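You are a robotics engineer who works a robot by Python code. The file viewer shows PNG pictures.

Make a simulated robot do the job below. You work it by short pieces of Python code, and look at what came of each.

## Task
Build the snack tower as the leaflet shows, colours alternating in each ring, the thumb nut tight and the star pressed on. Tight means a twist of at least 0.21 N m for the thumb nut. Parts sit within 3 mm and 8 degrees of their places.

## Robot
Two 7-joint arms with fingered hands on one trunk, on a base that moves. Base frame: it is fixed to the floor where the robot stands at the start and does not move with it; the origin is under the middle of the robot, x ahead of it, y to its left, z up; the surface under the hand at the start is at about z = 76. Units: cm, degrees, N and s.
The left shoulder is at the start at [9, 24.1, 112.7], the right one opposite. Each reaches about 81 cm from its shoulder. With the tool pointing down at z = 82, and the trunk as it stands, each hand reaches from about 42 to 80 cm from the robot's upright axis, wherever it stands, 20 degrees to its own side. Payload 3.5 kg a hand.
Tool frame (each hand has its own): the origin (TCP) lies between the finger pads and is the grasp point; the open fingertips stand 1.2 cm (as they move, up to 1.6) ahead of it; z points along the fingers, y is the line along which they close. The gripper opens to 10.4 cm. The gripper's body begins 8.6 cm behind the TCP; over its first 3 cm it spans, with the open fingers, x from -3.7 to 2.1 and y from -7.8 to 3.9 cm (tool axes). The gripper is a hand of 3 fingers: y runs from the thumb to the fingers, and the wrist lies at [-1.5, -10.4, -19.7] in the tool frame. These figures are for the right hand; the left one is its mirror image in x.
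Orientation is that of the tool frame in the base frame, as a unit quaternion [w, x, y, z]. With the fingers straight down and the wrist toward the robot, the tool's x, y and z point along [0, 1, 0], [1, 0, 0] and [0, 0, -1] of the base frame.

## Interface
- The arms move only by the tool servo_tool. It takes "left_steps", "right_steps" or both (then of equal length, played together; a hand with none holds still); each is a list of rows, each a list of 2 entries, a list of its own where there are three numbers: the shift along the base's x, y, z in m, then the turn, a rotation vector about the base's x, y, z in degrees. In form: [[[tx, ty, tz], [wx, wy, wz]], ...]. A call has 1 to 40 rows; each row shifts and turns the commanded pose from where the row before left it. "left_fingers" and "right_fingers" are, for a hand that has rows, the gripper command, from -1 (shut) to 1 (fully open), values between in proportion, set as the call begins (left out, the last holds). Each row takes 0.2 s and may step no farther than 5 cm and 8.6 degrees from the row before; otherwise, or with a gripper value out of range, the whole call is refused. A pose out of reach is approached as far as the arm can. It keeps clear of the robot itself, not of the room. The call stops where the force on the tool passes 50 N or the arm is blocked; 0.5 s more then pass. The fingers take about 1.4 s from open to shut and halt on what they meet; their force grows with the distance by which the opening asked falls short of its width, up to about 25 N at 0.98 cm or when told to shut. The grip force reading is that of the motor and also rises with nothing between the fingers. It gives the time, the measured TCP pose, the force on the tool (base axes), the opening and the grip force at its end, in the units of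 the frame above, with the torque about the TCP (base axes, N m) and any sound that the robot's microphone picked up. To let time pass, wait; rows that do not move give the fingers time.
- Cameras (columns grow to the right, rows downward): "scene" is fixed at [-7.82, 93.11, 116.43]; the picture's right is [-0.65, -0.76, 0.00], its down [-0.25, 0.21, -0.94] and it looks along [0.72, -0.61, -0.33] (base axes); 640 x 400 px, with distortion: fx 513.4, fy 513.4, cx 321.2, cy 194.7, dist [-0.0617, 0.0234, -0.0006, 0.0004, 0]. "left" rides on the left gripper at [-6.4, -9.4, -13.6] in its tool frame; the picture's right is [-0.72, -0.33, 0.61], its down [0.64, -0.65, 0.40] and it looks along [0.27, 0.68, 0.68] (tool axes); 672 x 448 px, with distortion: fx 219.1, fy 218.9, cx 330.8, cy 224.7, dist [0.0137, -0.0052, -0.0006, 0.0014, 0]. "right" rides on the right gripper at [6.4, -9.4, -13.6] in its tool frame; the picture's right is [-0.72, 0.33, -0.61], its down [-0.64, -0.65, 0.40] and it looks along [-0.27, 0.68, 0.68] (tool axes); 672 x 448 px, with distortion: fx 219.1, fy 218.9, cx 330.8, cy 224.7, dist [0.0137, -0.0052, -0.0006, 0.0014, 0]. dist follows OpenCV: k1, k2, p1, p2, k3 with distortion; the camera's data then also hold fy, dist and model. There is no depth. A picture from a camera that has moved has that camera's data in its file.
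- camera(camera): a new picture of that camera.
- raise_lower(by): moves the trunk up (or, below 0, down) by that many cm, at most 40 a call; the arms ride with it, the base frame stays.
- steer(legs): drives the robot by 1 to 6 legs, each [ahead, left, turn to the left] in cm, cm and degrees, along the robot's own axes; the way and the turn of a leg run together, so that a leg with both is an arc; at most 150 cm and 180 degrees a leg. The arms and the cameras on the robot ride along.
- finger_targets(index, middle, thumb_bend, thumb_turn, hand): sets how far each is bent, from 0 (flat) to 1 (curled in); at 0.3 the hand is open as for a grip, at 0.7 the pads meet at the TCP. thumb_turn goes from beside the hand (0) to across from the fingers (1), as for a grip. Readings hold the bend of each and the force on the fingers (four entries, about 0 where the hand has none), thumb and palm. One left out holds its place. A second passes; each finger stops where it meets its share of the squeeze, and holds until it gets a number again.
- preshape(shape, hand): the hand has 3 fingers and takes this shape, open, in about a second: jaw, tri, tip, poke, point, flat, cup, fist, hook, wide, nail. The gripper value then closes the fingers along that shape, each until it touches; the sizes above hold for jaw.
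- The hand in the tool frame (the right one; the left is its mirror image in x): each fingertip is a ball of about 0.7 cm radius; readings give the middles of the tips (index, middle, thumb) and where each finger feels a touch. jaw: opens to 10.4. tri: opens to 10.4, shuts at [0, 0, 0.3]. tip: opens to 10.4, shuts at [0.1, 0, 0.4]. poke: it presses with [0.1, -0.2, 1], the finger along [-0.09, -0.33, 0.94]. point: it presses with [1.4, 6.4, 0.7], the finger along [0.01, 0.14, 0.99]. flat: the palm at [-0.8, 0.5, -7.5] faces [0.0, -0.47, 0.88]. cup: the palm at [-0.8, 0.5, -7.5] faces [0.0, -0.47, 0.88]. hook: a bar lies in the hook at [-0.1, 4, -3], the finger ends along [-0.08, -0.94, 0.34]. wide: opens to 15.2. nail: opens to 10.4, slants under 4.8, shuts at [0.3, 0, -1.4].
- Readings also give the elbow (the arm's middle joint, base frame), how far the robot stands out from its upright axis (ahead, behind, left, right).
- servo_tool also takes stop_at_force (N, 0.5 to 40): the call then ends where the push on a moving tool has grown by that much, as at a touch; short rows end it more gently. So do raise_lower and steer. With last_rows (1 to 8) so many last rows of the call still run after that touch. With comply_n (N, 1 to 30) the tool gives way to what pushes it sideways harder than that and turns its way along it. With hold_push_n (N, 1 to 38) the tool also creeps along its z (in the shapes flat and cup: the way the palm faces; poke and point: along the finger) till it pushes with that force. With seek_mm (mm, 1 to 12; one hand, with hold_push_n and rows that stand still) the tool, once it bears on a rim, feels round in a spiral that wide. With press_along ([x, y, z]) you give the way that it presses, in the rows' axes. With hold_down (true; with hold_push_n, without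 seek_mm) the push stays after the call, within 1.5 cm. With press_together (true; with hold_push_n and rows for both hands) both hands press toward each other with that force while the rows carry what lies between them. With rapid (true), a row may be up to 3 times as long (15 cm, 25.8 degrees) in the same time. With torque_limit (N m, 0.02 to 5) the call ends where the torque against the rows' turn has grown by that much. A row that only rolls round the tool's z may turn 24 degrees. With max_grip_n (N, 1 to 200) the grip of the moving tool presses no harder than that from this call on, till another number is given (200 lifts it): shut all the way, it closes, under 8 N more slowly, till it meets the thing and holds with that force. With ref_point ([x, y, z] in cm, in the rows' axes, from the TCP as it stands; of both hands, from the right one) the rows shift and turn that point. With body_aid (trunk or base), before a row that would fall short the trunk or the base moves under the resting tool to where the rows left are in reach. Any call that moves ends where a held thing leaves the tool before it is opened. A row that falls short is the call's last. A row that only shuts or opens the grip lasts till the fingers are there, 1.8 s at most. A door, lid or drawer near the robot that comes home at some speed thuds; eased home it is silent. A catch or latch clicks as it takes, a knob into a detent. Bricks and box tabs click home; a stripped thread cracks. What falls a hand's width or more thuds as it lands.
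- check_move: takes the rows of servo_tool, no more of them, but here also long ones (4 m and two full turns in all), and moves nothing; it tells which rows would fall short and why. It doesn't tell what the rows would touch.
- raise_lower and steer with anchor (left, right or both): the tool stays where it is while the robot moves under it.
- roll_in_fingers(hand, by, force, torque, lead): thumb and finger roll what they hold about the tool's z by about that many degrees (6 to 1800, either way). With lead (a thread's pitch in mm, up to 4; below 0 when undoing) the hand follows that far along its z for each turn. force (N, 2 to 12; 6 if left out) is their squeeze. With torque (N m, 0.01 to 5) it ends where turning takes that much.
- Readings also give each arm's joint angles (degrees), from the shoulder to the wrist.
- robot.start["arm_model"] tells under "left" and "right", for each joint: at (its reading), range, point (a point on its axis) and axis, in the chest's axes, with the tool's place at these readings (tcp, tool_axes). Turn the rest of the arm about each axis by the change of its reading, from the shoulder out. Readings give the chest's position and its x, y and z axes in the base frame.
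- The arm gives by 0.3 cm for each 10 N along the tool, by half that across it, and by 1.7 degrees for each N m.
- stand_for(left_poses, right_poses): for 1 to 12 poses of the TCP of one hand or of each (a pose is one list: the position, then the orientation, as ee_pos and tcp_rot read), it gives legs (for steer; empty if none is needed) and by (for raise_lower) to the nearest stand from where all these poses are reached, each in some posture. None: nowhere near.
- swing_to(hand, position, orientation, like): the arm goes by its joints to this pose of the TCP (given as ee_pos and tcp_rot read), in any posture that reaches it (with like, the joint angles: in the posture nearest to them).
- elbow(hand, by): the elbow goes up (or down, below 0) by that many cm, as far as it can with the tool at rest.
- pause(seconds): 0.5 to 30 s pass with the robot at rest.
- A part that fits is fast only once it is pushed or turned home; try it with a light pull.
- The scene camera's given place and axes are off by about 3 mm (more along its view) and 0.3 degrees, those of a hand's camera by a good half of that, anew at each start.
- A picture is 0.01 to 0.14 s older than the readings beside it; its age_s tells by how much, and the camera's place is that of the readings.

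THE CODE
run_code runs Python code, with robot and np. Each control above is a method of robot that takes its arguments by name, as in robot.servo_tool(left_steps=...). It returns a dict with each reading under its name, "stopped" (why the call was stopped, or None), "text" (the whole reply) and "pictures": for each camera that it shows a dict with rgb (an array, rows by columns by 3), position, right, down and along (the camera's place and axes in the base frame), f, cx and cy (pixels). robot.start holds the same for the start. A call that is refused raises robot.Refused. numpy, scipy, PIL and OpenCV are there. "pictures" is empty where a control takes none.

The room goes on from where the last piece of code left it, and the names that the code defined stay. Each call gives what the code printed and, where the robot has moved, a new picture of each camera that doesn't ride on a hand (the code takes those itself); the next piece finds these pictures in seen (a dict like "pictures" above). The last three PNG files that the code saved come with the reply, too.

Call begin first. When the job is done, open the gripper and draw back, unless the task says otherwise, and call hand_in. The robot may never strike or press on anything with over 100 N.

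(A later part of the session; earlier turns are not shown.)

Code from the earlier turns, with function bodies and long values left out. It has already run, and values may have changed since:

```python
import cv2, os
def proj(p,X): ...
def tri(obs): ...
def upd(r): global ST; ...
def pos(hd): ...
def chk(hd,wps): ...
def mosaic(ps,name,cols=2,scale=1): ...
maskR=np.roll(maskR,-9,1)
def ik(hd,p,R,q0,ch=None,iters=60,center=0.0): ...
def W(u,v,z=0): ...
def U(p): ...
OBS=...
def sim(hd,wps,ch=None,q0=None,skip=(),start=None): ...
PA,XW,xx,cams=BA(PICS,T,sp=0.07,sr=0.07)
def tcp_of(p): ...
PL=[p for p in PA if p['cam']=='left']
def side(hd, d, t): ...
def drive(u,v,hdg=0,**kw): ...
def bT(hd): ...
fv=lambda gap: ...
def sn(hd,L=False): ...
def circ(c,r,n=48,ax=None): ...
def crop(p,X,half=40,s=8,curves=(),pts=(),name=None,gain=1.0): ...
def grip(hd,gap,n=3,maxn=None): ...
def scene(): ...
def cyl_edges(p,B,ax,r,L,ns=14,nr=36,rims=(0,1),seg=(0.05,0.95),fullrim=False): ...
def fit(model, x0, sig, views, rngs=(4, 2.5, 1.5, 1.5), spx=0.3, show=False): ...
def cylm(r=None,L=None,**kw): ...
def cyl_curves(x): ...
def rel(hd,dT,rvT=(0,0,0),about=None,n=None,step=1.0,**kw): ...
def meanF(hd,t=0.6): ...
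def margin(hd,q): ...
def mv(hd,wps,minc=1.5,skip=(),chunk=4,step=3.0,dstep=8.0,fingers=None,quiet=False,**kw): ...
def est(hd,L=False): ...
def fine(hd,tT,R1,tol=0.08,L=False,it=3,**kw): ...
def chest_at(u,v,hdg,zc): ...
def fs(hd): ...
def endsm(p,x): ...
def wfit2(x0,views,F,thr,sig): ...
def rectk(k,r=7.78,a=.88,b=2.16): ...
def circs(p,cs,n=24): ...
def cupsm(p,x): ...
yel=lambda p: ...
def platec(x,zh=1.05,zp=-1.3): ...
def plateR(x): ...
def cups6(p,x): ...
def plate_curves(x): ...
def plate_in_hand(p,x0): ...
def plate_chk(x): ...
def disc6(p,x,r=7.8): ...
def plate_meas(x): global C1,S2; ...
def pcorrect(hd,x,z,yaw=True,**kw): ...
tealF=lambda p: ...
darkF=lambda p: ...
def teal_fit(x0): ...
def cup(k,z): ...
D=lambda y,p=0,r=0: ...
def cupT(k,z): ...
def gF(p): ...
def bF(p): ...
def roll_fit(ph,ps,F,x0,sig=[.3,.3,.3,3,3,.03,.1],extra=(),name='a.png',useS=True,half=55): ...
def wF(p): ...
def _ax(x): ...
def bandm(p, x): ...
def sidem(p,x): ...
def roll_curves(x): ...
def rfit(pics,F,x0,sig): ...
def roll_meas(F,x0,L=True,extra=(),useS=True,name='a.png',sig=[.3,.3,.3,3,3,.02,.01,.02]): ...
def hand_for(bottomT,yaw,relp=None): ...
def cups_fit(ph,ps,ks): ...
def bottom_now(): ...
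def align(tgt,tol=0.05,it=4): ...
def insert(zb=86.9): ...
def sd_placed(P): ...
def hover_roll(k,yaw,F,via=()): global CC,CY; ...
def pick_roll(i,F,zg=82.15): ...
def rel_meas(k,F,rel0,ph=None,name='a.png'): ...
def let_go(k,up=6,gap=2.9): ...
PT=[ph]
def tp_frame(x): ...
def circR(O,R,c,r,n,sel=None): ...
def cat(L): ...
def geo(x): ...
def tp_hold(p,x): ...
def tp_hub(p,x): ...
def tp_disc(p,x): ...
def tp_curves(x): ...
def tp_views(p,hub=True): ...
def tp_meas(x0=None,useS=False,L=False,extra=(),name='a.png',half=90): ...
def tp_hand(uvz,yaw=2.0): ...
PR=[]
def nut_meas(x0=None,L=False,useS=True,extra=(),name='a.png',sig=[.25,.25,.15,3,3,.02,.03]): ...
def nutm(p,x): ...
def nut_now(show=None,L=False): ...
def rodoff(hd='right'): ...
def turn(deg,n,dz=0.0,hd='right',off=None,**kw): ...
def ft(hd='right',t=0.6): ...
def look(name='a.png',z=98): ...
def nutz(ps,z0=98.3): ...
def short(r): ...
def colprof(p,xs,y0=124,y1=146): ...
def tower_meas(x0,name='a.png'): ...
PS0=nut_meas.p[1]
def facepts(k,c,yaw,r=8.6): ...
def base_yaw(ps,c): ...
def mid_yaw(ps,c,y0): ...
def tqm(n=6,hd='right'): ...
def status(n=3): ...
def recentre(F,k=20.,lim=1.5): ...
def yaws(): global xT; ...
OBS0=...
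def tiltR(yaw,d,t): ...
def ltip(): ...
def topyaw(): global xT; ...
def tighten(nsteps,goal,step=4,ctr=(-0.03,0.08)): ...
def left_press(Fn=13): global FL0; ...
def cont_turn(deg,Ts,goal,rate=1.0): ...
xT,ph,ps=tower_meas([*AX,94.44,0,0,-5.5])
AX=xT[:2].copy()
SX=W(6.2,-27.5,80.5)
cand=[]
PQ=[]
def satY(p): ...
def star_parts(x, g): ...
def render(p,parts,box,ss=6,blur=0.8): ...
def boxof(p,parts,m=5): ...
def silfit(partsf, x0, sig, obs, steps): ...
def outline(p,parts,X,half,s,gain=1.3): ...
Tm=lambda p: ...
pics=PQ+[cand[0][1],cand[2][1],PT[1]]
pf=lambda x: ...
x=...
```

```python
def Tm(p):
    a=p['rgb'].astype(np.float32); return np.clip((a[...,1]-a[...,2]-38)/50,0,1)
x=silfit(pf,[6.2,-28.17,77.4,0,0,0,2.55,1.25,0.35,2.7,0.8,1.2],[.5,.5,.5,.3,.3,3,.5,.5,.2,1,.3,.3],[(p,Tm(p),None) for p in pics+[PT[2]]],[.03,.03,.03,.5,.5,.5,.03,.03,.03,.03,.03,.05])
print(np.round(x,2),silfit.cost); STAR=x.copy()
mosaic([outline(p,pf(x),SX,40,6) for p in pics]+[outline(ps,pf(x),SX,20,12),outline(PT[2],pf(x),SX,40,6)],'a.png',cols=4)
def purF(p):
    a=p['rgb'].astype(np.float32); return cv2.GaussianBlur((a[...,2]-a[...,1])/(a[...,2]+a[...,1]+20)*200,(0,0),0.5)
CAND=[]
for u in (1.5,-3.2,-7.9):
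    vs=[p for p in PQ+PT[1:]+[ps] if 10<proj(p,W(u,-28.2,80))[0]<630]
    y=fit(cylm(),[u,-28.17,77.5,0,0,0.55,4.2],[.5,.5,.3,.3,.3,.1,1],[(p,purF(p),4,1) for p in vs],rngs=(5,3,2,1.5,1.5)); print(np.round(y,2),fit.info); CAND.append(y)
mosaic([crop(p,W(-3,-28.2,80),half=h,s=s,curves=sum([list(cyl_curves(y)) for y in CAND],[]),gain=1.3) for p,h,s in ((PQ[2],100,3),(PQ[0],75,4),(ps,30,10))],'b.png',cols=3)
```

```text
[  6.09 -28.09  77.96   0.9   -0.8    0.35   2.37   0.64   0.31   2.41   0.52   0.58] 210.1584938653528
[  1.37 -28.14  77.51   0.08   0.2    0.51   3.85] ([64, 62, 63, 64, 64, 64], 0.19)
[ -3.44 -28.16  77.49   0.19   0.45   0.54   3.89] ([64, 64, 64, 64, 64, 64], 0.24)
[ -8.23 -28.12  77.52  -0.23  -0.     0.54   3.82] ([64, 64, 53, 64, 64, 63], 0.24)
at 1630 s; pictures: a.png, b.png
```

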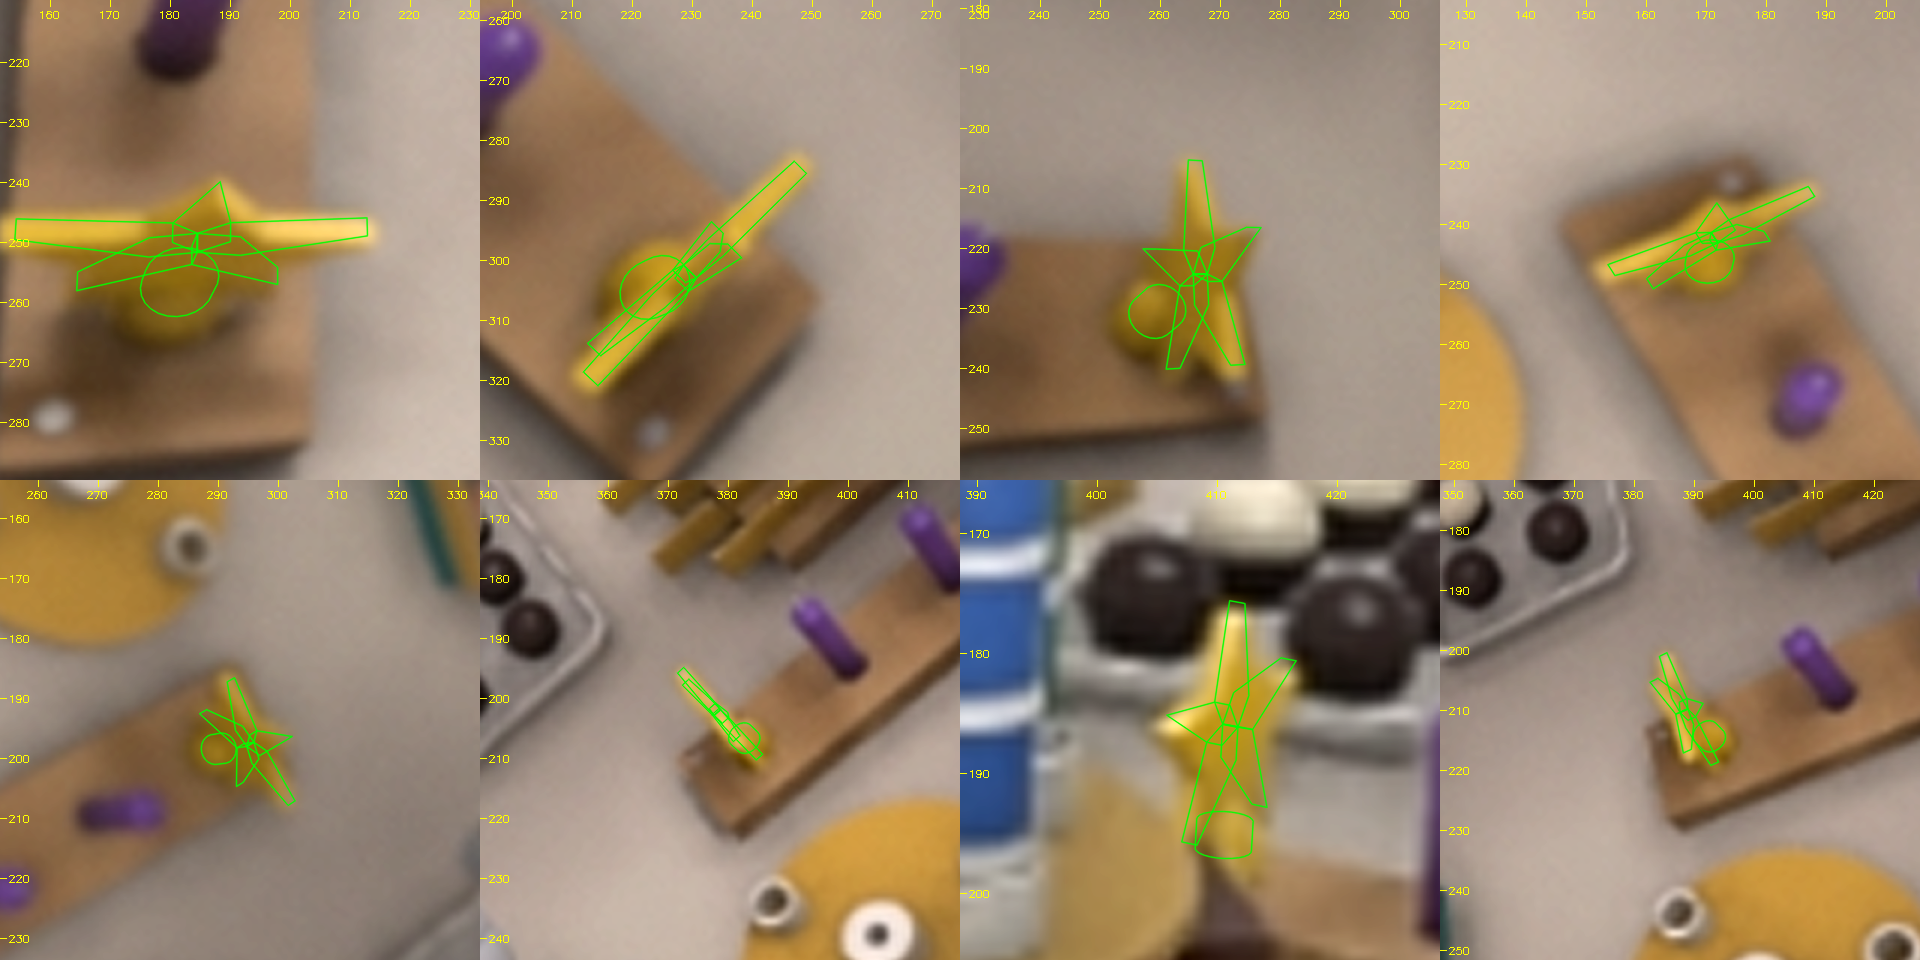

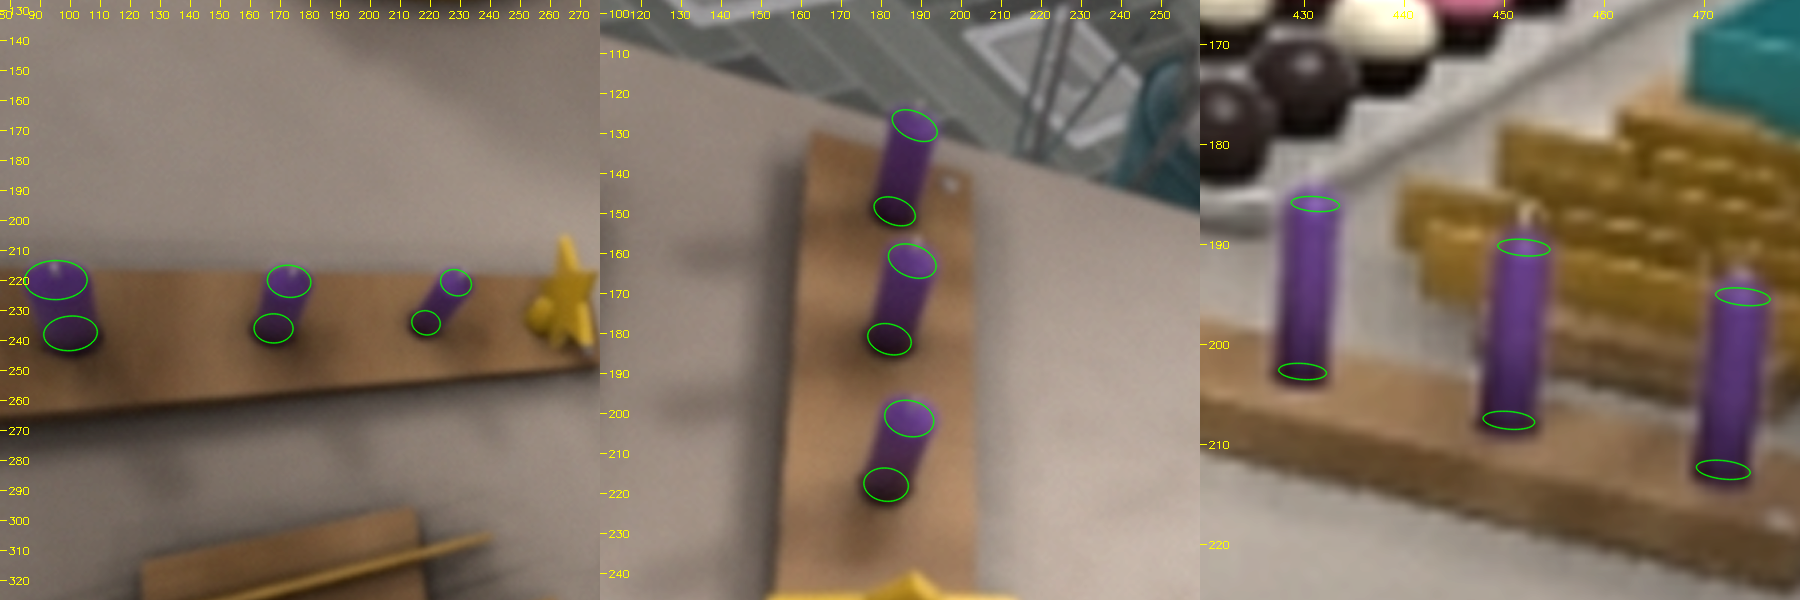

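```python
def Tm(p):
    a=p['rgb'].astype(np.float32); return np.maximum(np.clip((a[...,1]-a[...,2]-38)/50,0,1),np.clip((satY(p)-0.25)/0.3,0,1))
x=silfit(pf,[6.17,-28.15,77.35,0,0,0,2.5,1.2,0.35,2.7,0.8,1.2],[.3,.3,.1,.3,.3,3,.5,.5,.2,1,.3,.3],[(p,Tm(p),None) for p in pics+[PT[2]]],[.03,.03,.03,.5,.5,.5,.03,.03,.03,.03,.03,.05])
print(np.round(x,2),silfit.cost); STAR=x.copy()
mosaic([outline(p,pf(x),SX,30,8) for p in pics[:3]]+[outline(ps,pf(x),SX,20,12)],'a.png',cols=4)
for k in ('rod','pink','ring','mid','teal','r2','top'):
    OBS[k]=(lambda f: (lambda P: f(np.asarray(P)-np.r_[AX,0])))(OBS0[k])
qR=np.array(ST['right_joint angles']); print(qR)
for nm,Rf in [('yaw180',D(180)),('yaw0',D(0)),('side20',side('right',90,20)),('side35',side('right',90,35)),('side50',side('right',90,50))]:
    out=[]
    for u in (-56,-50,-44,-38):
        for v in (-14,-6,2,10,18):
            for h in (-10,0,12,24):
                ch=chest_at(u,v,h,131)
                wps=[(W(6.2,-28,88),Rf),(W(6.2,-28,80),Rf),(W(6.2,-28,103),Rf),(W(1,0,104),Rf),(W(1,0,100),Rf)]
                q0=np.array([55,30,-65,70,100,-95,-110.]) if nm=='yaw180' else np.array([25,30,-50,110,0,-85,50.])
                q,e=ik('right',*wps[0],q0,ch=ch,center=0.4)[:2]
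                if e>0.1: continue
                m=99
                for w in wps[1:]:
                    q,e=ik('right',*w,q,ch=ch,center=0.4)[:2]
                    m=min(m,margin('right',q)) if e<0.1 else -99
                    if m<0: break
                out.append((round(float(m),1),(u,v,h),np.round(q).tolist()))
    out.sort(key=lambda a:-a[0]); print(nm,out[:3])
```

```text
[  6.21 -28.16  77.34  -0.86  -0.19   0.4    2.38   1.1    0.33   2.83   0.76   0.85] 113.79590529993884
[  5.1  85.6 -38.9 104.   94.8 -20.1 -29. ]
yaw180 [(10.4, (-38, -14, 24), [73.0, 10.0, -77.0, 66.0, 104.0, -98.0, -100.0]), (7.5, (-38, -14, 12), [75.0, -13.0, -75.0, 39.0, 97.0, -104.0, -115.0]), (7.5, (-38, -6, 24), [72.0, 27.0, -78.0, 85.0, 107.0, -95.0, -98.0])]
yaw0 [(30.5, (-56, 2, 0), [67.0, 11.0, -72.0, 79.0, 29.0, -79.0, 64.0]), (30.3, (-50, 18, 0), [56.0, 42.0, -64.0, 109.0, 32.0, -79.0, 61.0]), (29.7, (-50, 10, -10), [65.0, 16.0, -75.0, 93.0, 30.0, -80.0, 62.0])]
side20 [(39.5, (-56, 2, 12), [48.0, 34.0, -52.0, 101.0, 30.0, -70.0, 71.0]), (37.8, (-56, -6, 12), [54.0, 22.0, -58.0, 92.0, 25.0, -72.0, 75.0]), (37.8, (-50, 2, 0), [52.0, 24.0, -62.0, 102.0, 28.0, -72.0, 72.0])]
side35 [(40.9, (-56, -14, 24), [38.0, 24.0, -41.0, 98.0, 17.0, -65.0, 81.0]), (37.4, (-50, -6, 0), [45.0, 15.0, -57.0, 96.0, 24.0, -61.0, 75.0]), (36.3, (-50, -14, 12), [41.0, 13.0, -53.0, 98.0, 13.0, -67.0, 82.0])]
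side50 [(36.2, (-50, -14, 12), [30.0, 14.0, -43.0, 99.0, 14.0, -51.0, 80.0]), (31.7, (-50, -6, 12), [23.0, 24.0, -35.0, 108.0, 24.0, -50.0, 72.0]), (30.7, (-44, -6, 0), [26.0, 18.0, -47.0, 109.0, 21.0, -51.0, 74.0])]
at 1630 s; pictures: a.png
```

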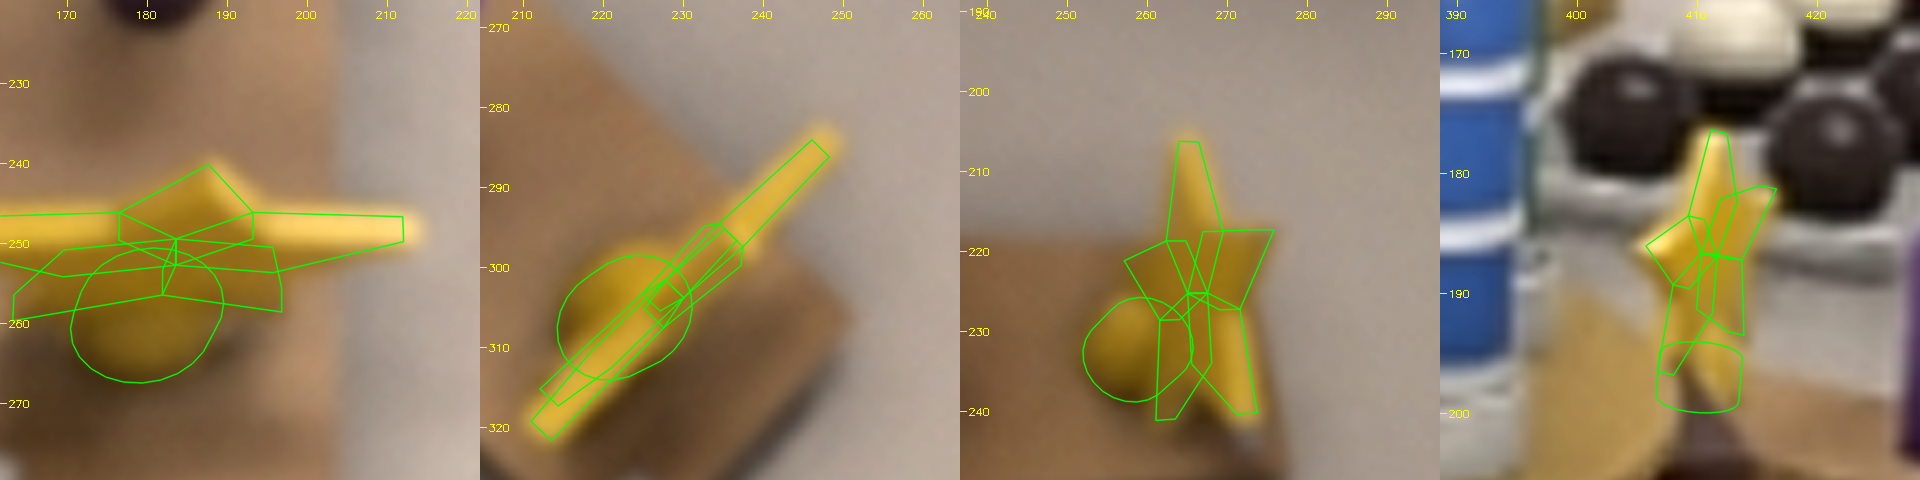

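```python
ok=mv('right',[(W(5,-33,104),D(45))],minc=2)
stand=(-54,2,0); drive(*stand); bT('right'); bT('left')
R0=D(0)
wps=[(W(6.2,-28,100),D(15)),(W(6.2,-28,88),R0),(W(6.2,-28,80.5),R0),(W(6.2,-28,103),R0),(W(1,0,104),R0),(W(1,0,100.5),R0)]
for n in range(1,7): print(sim('right',wps[:n],skip=('candles','rod')))
print(chk('right',wps))
```

```text
right T [  5.   -32.94 103.83] yaw 44.9 z [ 0.  0. -1.] F [0.4, 0.9, -0.4] gap 4.6 gf 0.1 J [ 12. 104. -33. 120. 101. -26. -16.] elb [-23. -54. 137.] stop: None
   worst (11.5, 'candles', 'f1')
base [-53.87   2.17   0.35] None [55.0, 24.0, 54.1, 60.5]
right T [-16.44 -36.68 103.73] yaw 32.9 z [ 0.  0. -1.] F [0.8, 0.1, -0.6] gap 4.6 gf 0.2 J [ 12. 104. -33. 120. 101. -26. -16.] elb [-48. -52. 137.] stop: None
left T [ -3.72  27.43 120.14] yaw -40.0 z [ 0.  0. -1.] F [-0.9, -0.3, 0.1] gap 0.01 gf 0.1 J [ 72.  51. -41. 101.  80. -86.   1.] elb [-30.  49. 125.] stop: None
((20.6, 'low', 'f1'), np.float64(0.01), array([ 49.,  38., -33.,  79.,  48., -67.,   4.]))
((8.6, 'low', 'f1'), np.float64(0.01), array([ 41.,  30., -35.,  68.,  30., -54.,  20.]))
((1.1, 'low', 'f1'), np.float64(0.01), array([ 41.,  24., -37.,  49.,  30., -39.,  15.]))
((1.1, 'low', 'f1'), np.float64(0.01), array([ 50.,  36., -32.,  85.,  36., -76.,  23.]))
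((1.1, 'low', 'f1'), np.float64(0.01), array([ 55.,   5., -49.,  88.,  14., -94.,  49.]))
((1.1, 'low', 'f1'), np.float64(0.01), array([ 52.,   6., -51.,  86.,  12., -89.,  50.]))
every row is in reach
right fingertips at the last pose, as now bent (base frame): [[53.0, 35.8, 100.1], [53.3, 34.1, 100.1], [47.2, 33.9, 100.2]]
at 1634 s; pictures: scene
```

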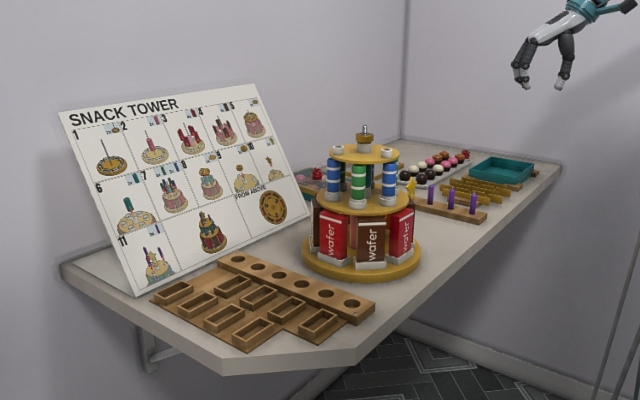

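```python
R0=D(0.3)
ok=mv('right',[(W(6.2,-28,100),D(15)),(W(6.2,-28,86),R0)],minc=1.5,fingers=fv(2.2),skip=('candles',))
fs('right')
ph=sn('right',True); ps=scene()
SG=STAR[6:].copy(); SG[5]=1.2
ps6=lambda x: star_parts(x,SG)
def mk(p): return None if p['cam']=='scene' else (maskR>0).astype(np.float32) if maskR.dtype!=bool else maskR.astype(np.float32)
print(maskR.dtype,maskR.mean(),maskR[440,660],maskR[10,10])
mosaic([outline(ph,ps6(STAR[:6]),SX,48,7),outline(ps,ps6(STAR[:6]),SX,28,12)],'a.png')
```

```text
right T [  6.09 -27.76  86.36] yaw 0.2 z [ 0.  0. -1.] F [0.2, -0.6, 0.1] gap 2.02 gf 0.0 J [ 40.  29. -36.  65.  30. -51.  20.] elb [-31. -35. 110.] stop: None
   worst (7.0, 'low', 'f1')
  fingers 2.02 [0.0, 0.1, 0.0, 0.0, 0.0, 0.0] [[0.61, 1.79, 0.42], [-1.08, 1.79, 0.36], [0.04, -1.85, 0.31]] [0.61, 0.61, 0.62, 1.0]
loc n 25 med 0.72 corr [ 0.01 -0.    0.04  0.01 -0.   -0.  ]
uint8 192.97707071109693 0 255
at 1640 s; pictures: scene, a.png
```

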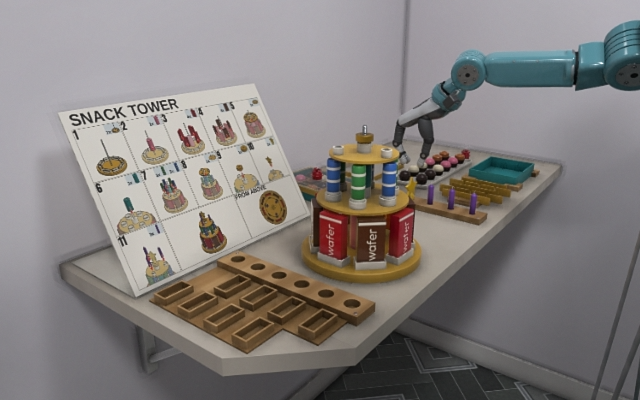

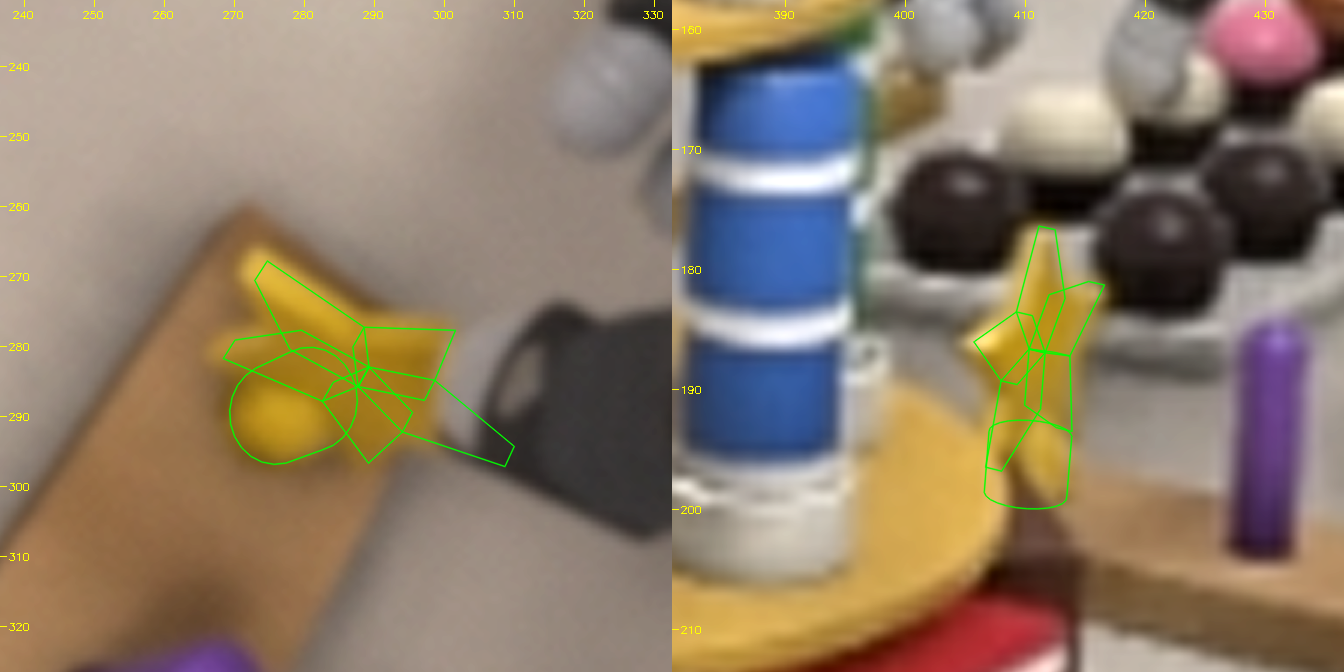

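```python
tg=np.array([6.19,-28.0,80.55])
fine('right',[*tg[:2],84.5],R0,tol=0.1)
F0=meanF('right',0.6)
rr=rel('right',[0,0,-3.9],step=.3,stop_at_force=2.5); print(rr['stopped'])
fine('right',tg,R0,tol=0.08,stop_at_force=2.5)
print(np.round(est('right')[0],2)); ft()
ph=sn('right',False); ps=scene()
mosaic([outline(ph,ps6(STAR[:6]),SX,48,7),outline(ps,ps6(STAR[:6]),SX,28,12)],'a.png')
```

```text
None
[  6.15 -28.02  80.55]
yaw 0.4 T [  6.16 -28.16  80.56] F [ 0.1 -0.1  0. ] tq [-0.01, 0.0, -0.02] ff [0.1, 0.0, 0.0, 0.1, 0.1, 0.0] gap 2.02
at 1650 s; pictures: scene, a.png
```

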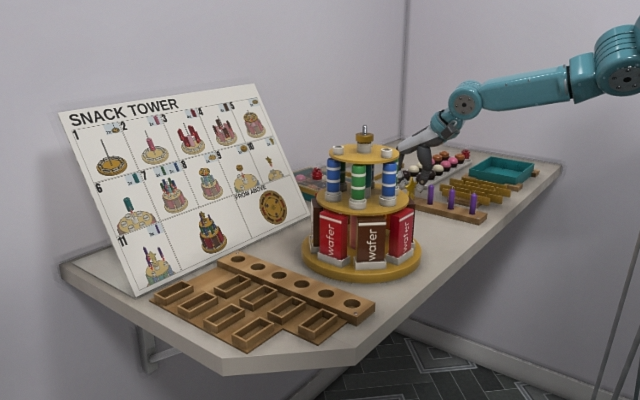

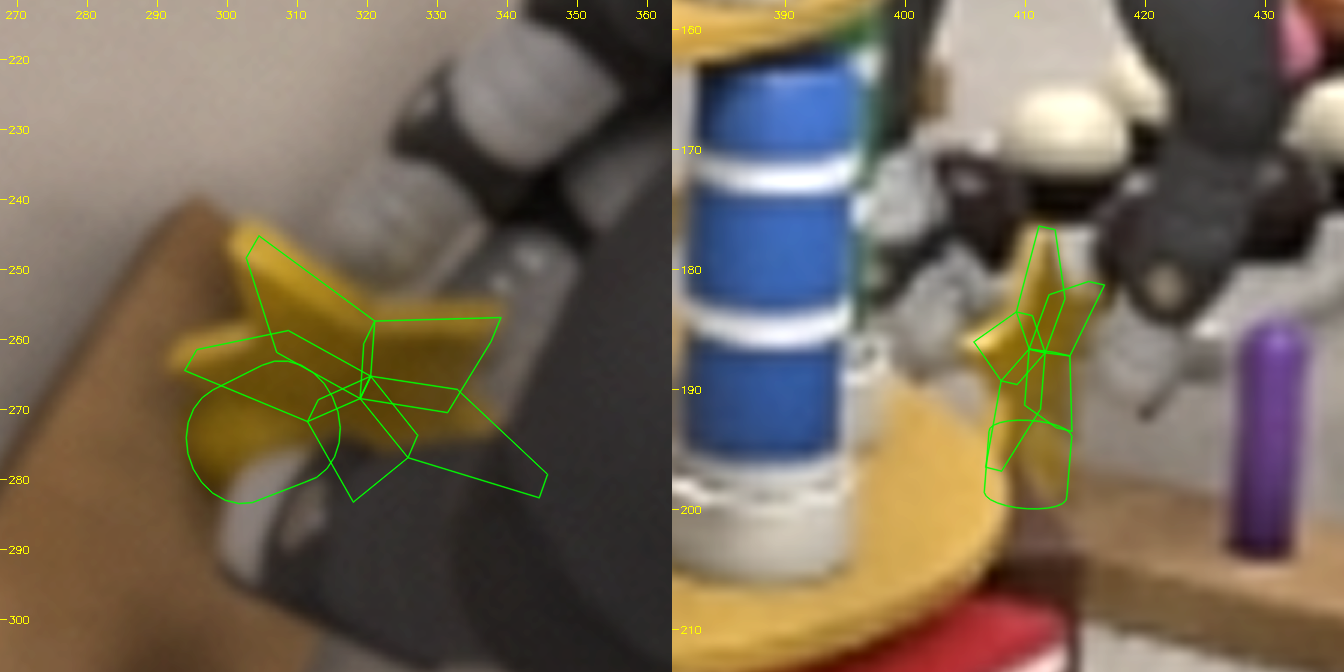

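```python
grip('right',None,n=8,maxn=14); ft(); fs('right'); print(ST['right_touch'])
if np.hypot(*(np.array(ST['right_mean force'])-F0)[:2])<4:
    rr=rel('right',[0,0,2],step=.2,stop_at_force=6); print(rr['stopped']); ft(); fs('right')
    if not rr['stopped']: rr=rel('right',[0,0,3],step=.7); fs('right')
ph=sn('right',False); ps=scene(); t=U(tcp_of(ph)[0])
x=STAR[:6].copy(); x[2]+=t[2]-80.55
mosaic([outline(ph,ps6(x),W(*t),48,7),crop(ps,W(*t)-[0,0,1],half=28,s=12)],'a.png')
```

```text
yaw 0.4 T [  6.17 -28.16  80.56] F [ 1.2  0.1 -0.1] tq [-0.02, 0.01, 0.02] ff [7.8, 5.2, 0.0, 0.1, 12.4, 0.0] gap 0.15
  fingers 0.15 [7.8, 5.2, 0.0, 0.1, 12.4, 0.0] [[0.59, 0.81, 0.36], [-1.1, 0.68, 0.45], [-0.04, -0.71, 0.16]] [0.69, 0.7, 0.69, 1.0]
[[0.58, 0.27, 0.43], [-1.14, 0.16, 0.39], [0.07, -0.16, 0.25]]
None
yaw 0.4 T [  6.14 -28.11  82.35] F [ 0.4 -0.  -0.2] tq [0.02, -0.02, -0.01] ff [7.8, 4.7, 0.0, 0.1, 12.4, 0.0] gap 0.2
  fingers 0.2 [7.8, 4.7, 0.0, 0.1, 12.4, 0.0] [[0.56, 0.75, 0.27], [-1.1, 0.68, 0.45], [-0.03, -0.75, 0.23]] [0.7, 0.7, 0.69, 1.0]
  fingers 0.18 [7.4, 5.7, 0.1, 0.0, 12.9, 0.0] [[0.58, 0.64, 0.38], [-1.01, 0.66, 0.47], [-0.03, -0.75, 0.23]] [0.7, 0.7, 0.69, 1.0]
at 1658 s; pictures: scene, a.png
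```

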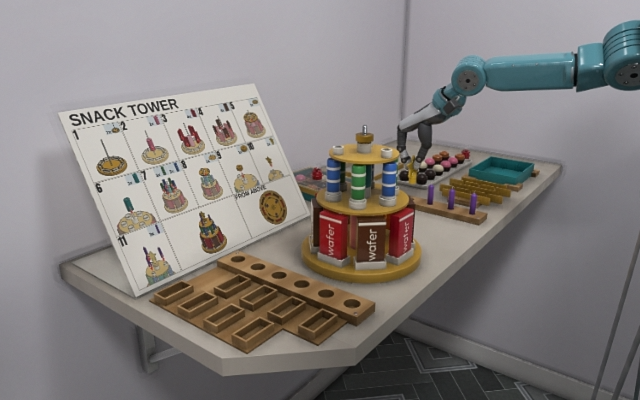

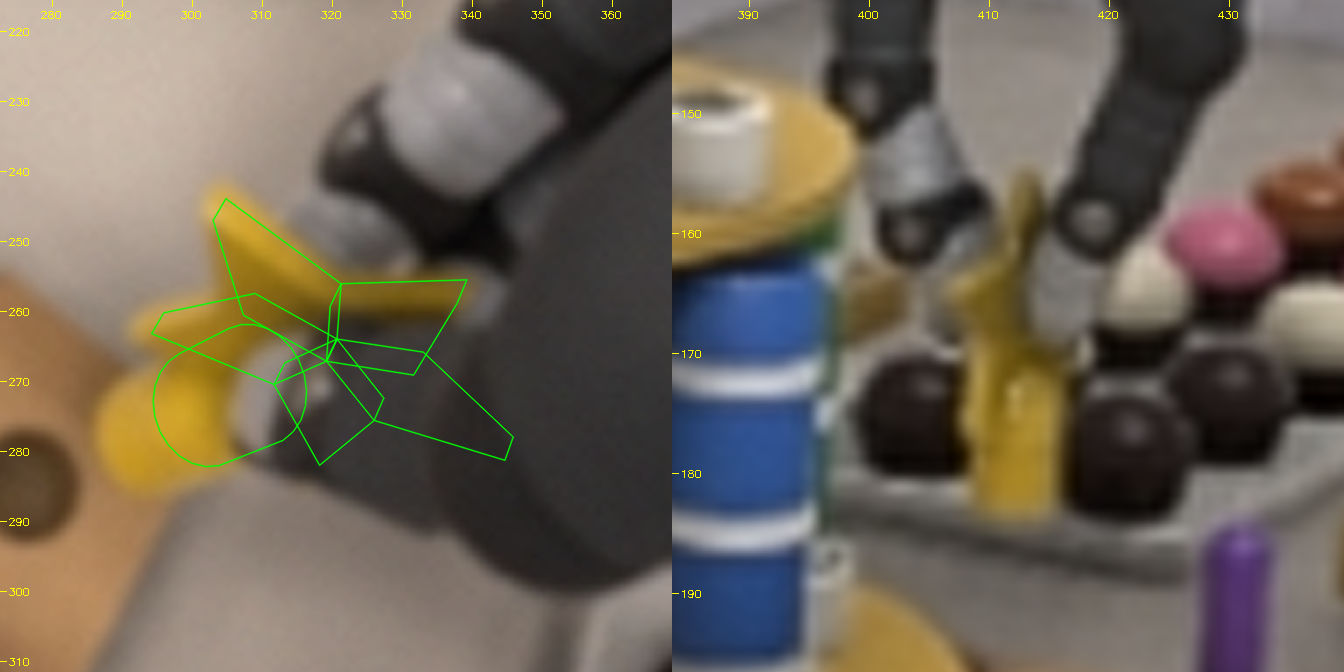

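```python
t=U(pos('right')); R0=D(-1.5)
ok=mv('right',[(W(t[0],t[1],105.2),R0),(W(AX[0],AX[1],105.2),R0)],minc=1.0,step=2.2,chunk=8,skip=('candles',)); fs('right')
ph=sn('right',True); ps=scene(); tp,tR=tcp_of(ph)[:2]; t=U(tp); print(np.round(t,2))
mosaic([crop(ph,tp-[0,0,3],half=45,s=8,gain=1.3,pts=[W(*AX,99.3)]),crop(ps,tp-[0,0,3],half=30,s=12,pts=[W(*AX,99.3)])],'a.png')
```

```text
right T [  1.2   -0.29 105.46] yaw -1.7 z [-0.   -0.01 -1.  ] F [-0.1, -0.2, -0.2] gap 0.13 gf 14.1 J [ 56.   5. -49.  88.  14. -96.  50.] elb [-25. -22. 114.] stop: None
   worst (7.0, 'rod', 'f1')
  fingers 0.13 [7.9, 5.3, 0.0, 0.0, 13.0, 0.1] [[0.59, 0.76, 0.42], [-1.03, 0.68, 0.3], [0.03, -0.79, 0.33]] [0.7, 0.7, 0.7, 1.0]
loc n 276 med 0.35 corr [-0.06 -0.    0.05 -0.01 -0.04 -0.  ]
[  1.17  -0.22 105.42]
at 1665 s; pictures: scene, a.png
```

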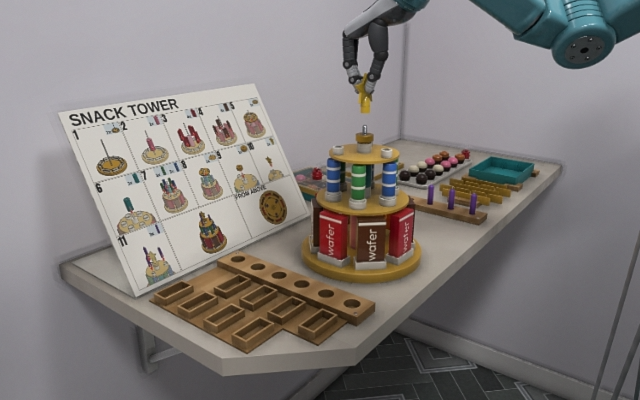

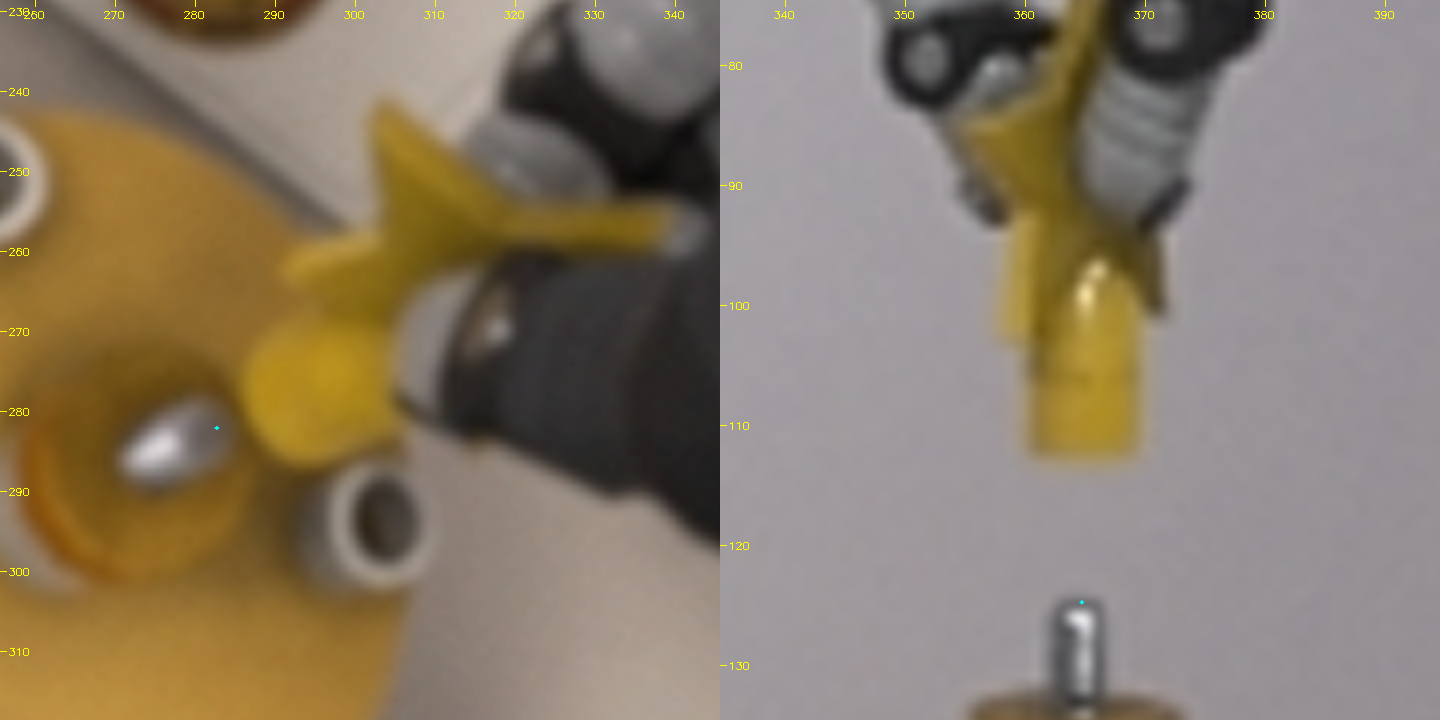

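```python
def gbF(p):
    a=p['rgb'].astype(np.float32); return cv2.GaussianBlur(a[...,1]-a[...,2],(0,0),0.5)
def sockm(p,x):
    C,ax=_ax(x); return cyl_edges(p,C,ax,x[5],1.5,ns=8,rims=(0,),seg=(0.1,0.95))
def sock_meas(ph,ps,x0,name='a.png'):
    x=fit(sockm,list(x0)+[0.76],[.2,.2,.15,2,2,.03],[(ph,gbF(ph),5,1),(ps,gbF(ps),8,1)],rngs=(2.5,2,1.5,1.5))
    C,ax=_ax(x); tp,tR=tcp_of(ph)[:2]; sock_meas.rel=(tR.inv().apply(C-tp),tR.inv().apply(ax))
    print('socket',np.round(x,2),fit.info,'sd',np.round(fit.sd,2),'tool',np.round(sock_meas.rel[0],2),np.round(sock_meas.rel[1][:2]*57.3,1))
    cur=[circ(C,x[5],ax=ax),circ(C+1.05*ax,x[5],ax=ax)]
    mosaic([crop(ph,C,half=30,s=12,gain=1.3,curves=cur,pts=[W(*AX,99.3)]),crop(ps,C,half=24,s=15,curves=cur,pts=[W(*AX,99.3)])],name)
    return x
x=sock_meas(ph,ps,[t[0],t[1],101.25,0,0])
for nm,a,b in [('rod tip',(282.3,281.5),(364.6,124.9)),('arm +v',(303.6,241.8),(355.2,85.4)),('leg +v',(291.3,262.3),(358.6,103))]:
    X,e=tri([(ph,np.array(a)),(ps,np.array(b))]); print(nm,np.round(U(X),2),e)
```

```text
socket [  1.09  -0.15 101.38   0.48   0.99   0.72] ([12, 33], 0.08) sd [0.03 0.02 0.02 1.39 1.7  0.01] tool [ 0.08 -0.08  4.04] [0.7 0.3]
rod tip [ 1.01 -0.05 99.28] [array([-0. ,  0.2]), array([-0.1, -0. ])]
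arm +v [  1.59   2.08 105.77] [array([-0. ,  0.1]), array([-0., -0.])]
leg +v [  1.29   1.29 102.93] [array([ 0.2, -1. ]), array([0.5, 0.2])]
at 1665 s; pictures: a.png
```

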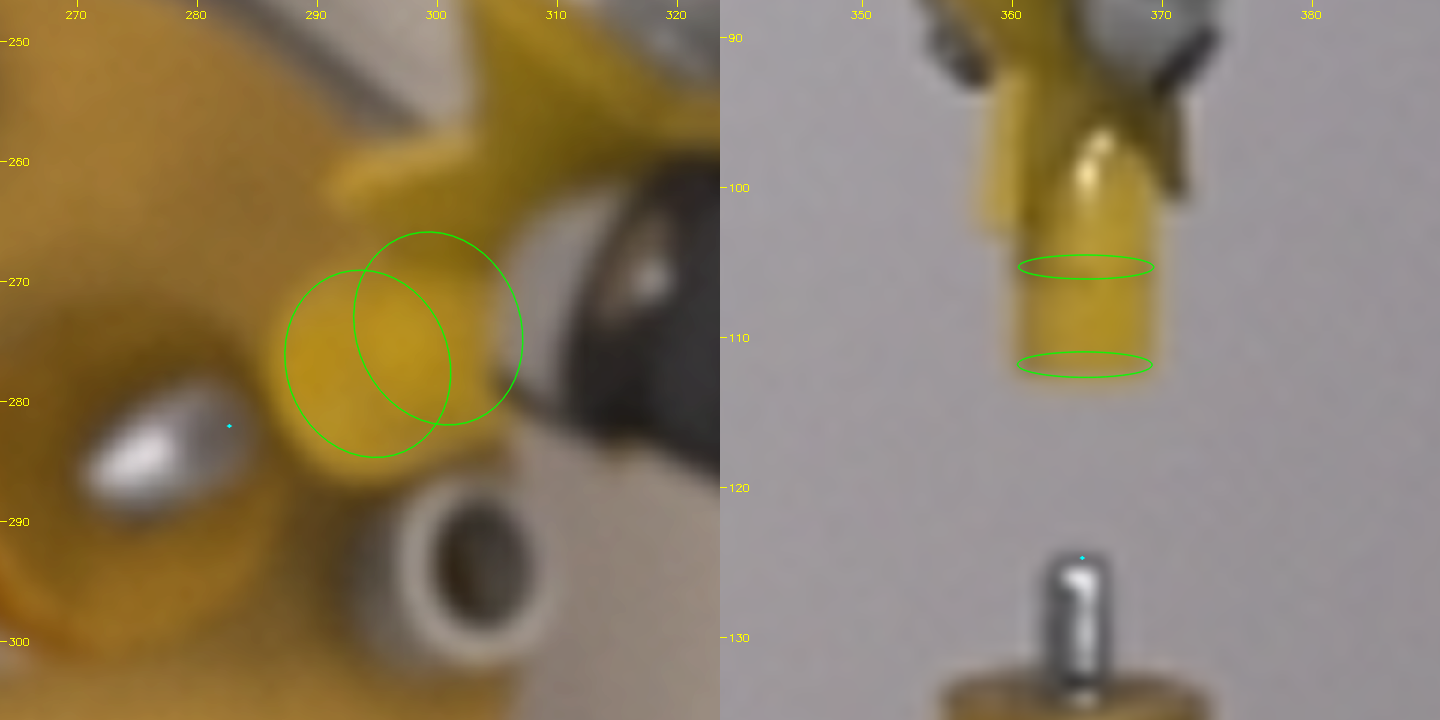

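```python
X,e=tri([(ph,np.array([293.9,278.2])),(ps,np.array([364.9,112.4]))]); print(np.round(U(X),2),e)
SB=tR.inv().apply(X-tp); print(SB); SB=0.5*(SB+sock_meas.rel[0]); SB[2]=4.12
TIP=np.array([1.01,-0.06,99.3])
def sock_now():
    ph=sn('right',False); tp,tR=tcp_of(ph)[:2]; return U(tp+tR.apply(SB)),ph
B,ph=sock_now()
rel('right',TIP+[0,0,0.4]-B,rvT=(0,0,2.5),n=4,stop_at_force=2.5)
for i in range(3):
    B,ph=sock_now(); ps=scene(); x=sock_meas(ph,ps,[*B,0,0]); e=TIP+[0,0,0.3]-B; print('kin',np.round(B,2))
    if np.hypot(*e[:2])<0.07: break
    rel('right',e*[.75,.75,1],n=2,stop_at_force=2.5)
F0=meanF('right',0.6)
rr=rel('right',[0,0,-1.0],step=.07,stop_at_force=3); print(rr['stopped'],rr.get('heard')); ft()
B,ph=sock_now(); ps=scene(); print(np.round(B,2))
mosaic([crop(ph,W(*B),half=30,s=12,gain=1.3),crop(ps,W(*TIP),half=24,s=15)],'b.png')
```

```text
[  1.05  -0.21 101.26] [array([ 0.1, -0.5]), array([0.3, 0.1])]
[ 0.03 -0.11  4.16]
socket [ 0.87  0.02 99.68  1.15  0.88  0.77] ([31, 33], 0.17) sd [0.02 0.01 0.02 1.31 1.4  0.01] tool [ 0.04 -0.13  4.05] [0.6 1. ]
kin [ 0.91  0.04 99.61]
socket [ 0.93 -0.14 99.68  1.92  0.64  0.8 ] ([28, 32], 0.2) sd [0.02 0.01 0.02 1.35 1.46 0.01] tool [ 0.08 -0.13  3.98] [0.3 1.8]
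kin [ 0.97 -0.17 99.54]
socket [ 1.03 -0.08 99.71  2.78  1.76  0.8 ] ([27, 33], 0.23) sd [0.02 0.01 0.02 1.39 1.45 0.01] tool [ 0.08 -0.14  3.96] [1.4 2.6]
kin [ 1.08 -0.11 99.55]
stopped in row 10 (right hand): the force on the tool changed by as much as was asked; the commanded pose now lies on the row's line, as far along as the tool got None
yaw 0.6 T [  1.17  -0.11 103.38] F [0.1 0.1 0.3] tq [-0.03, -0.02, 0.01] ff [6.8, 3.6, 0.0, 0.0, 10.5, 0.0] gap 0.07
[ 1.06  0.01 99.33]
at 1675 s; pictures: scene, a.png, b.png
```

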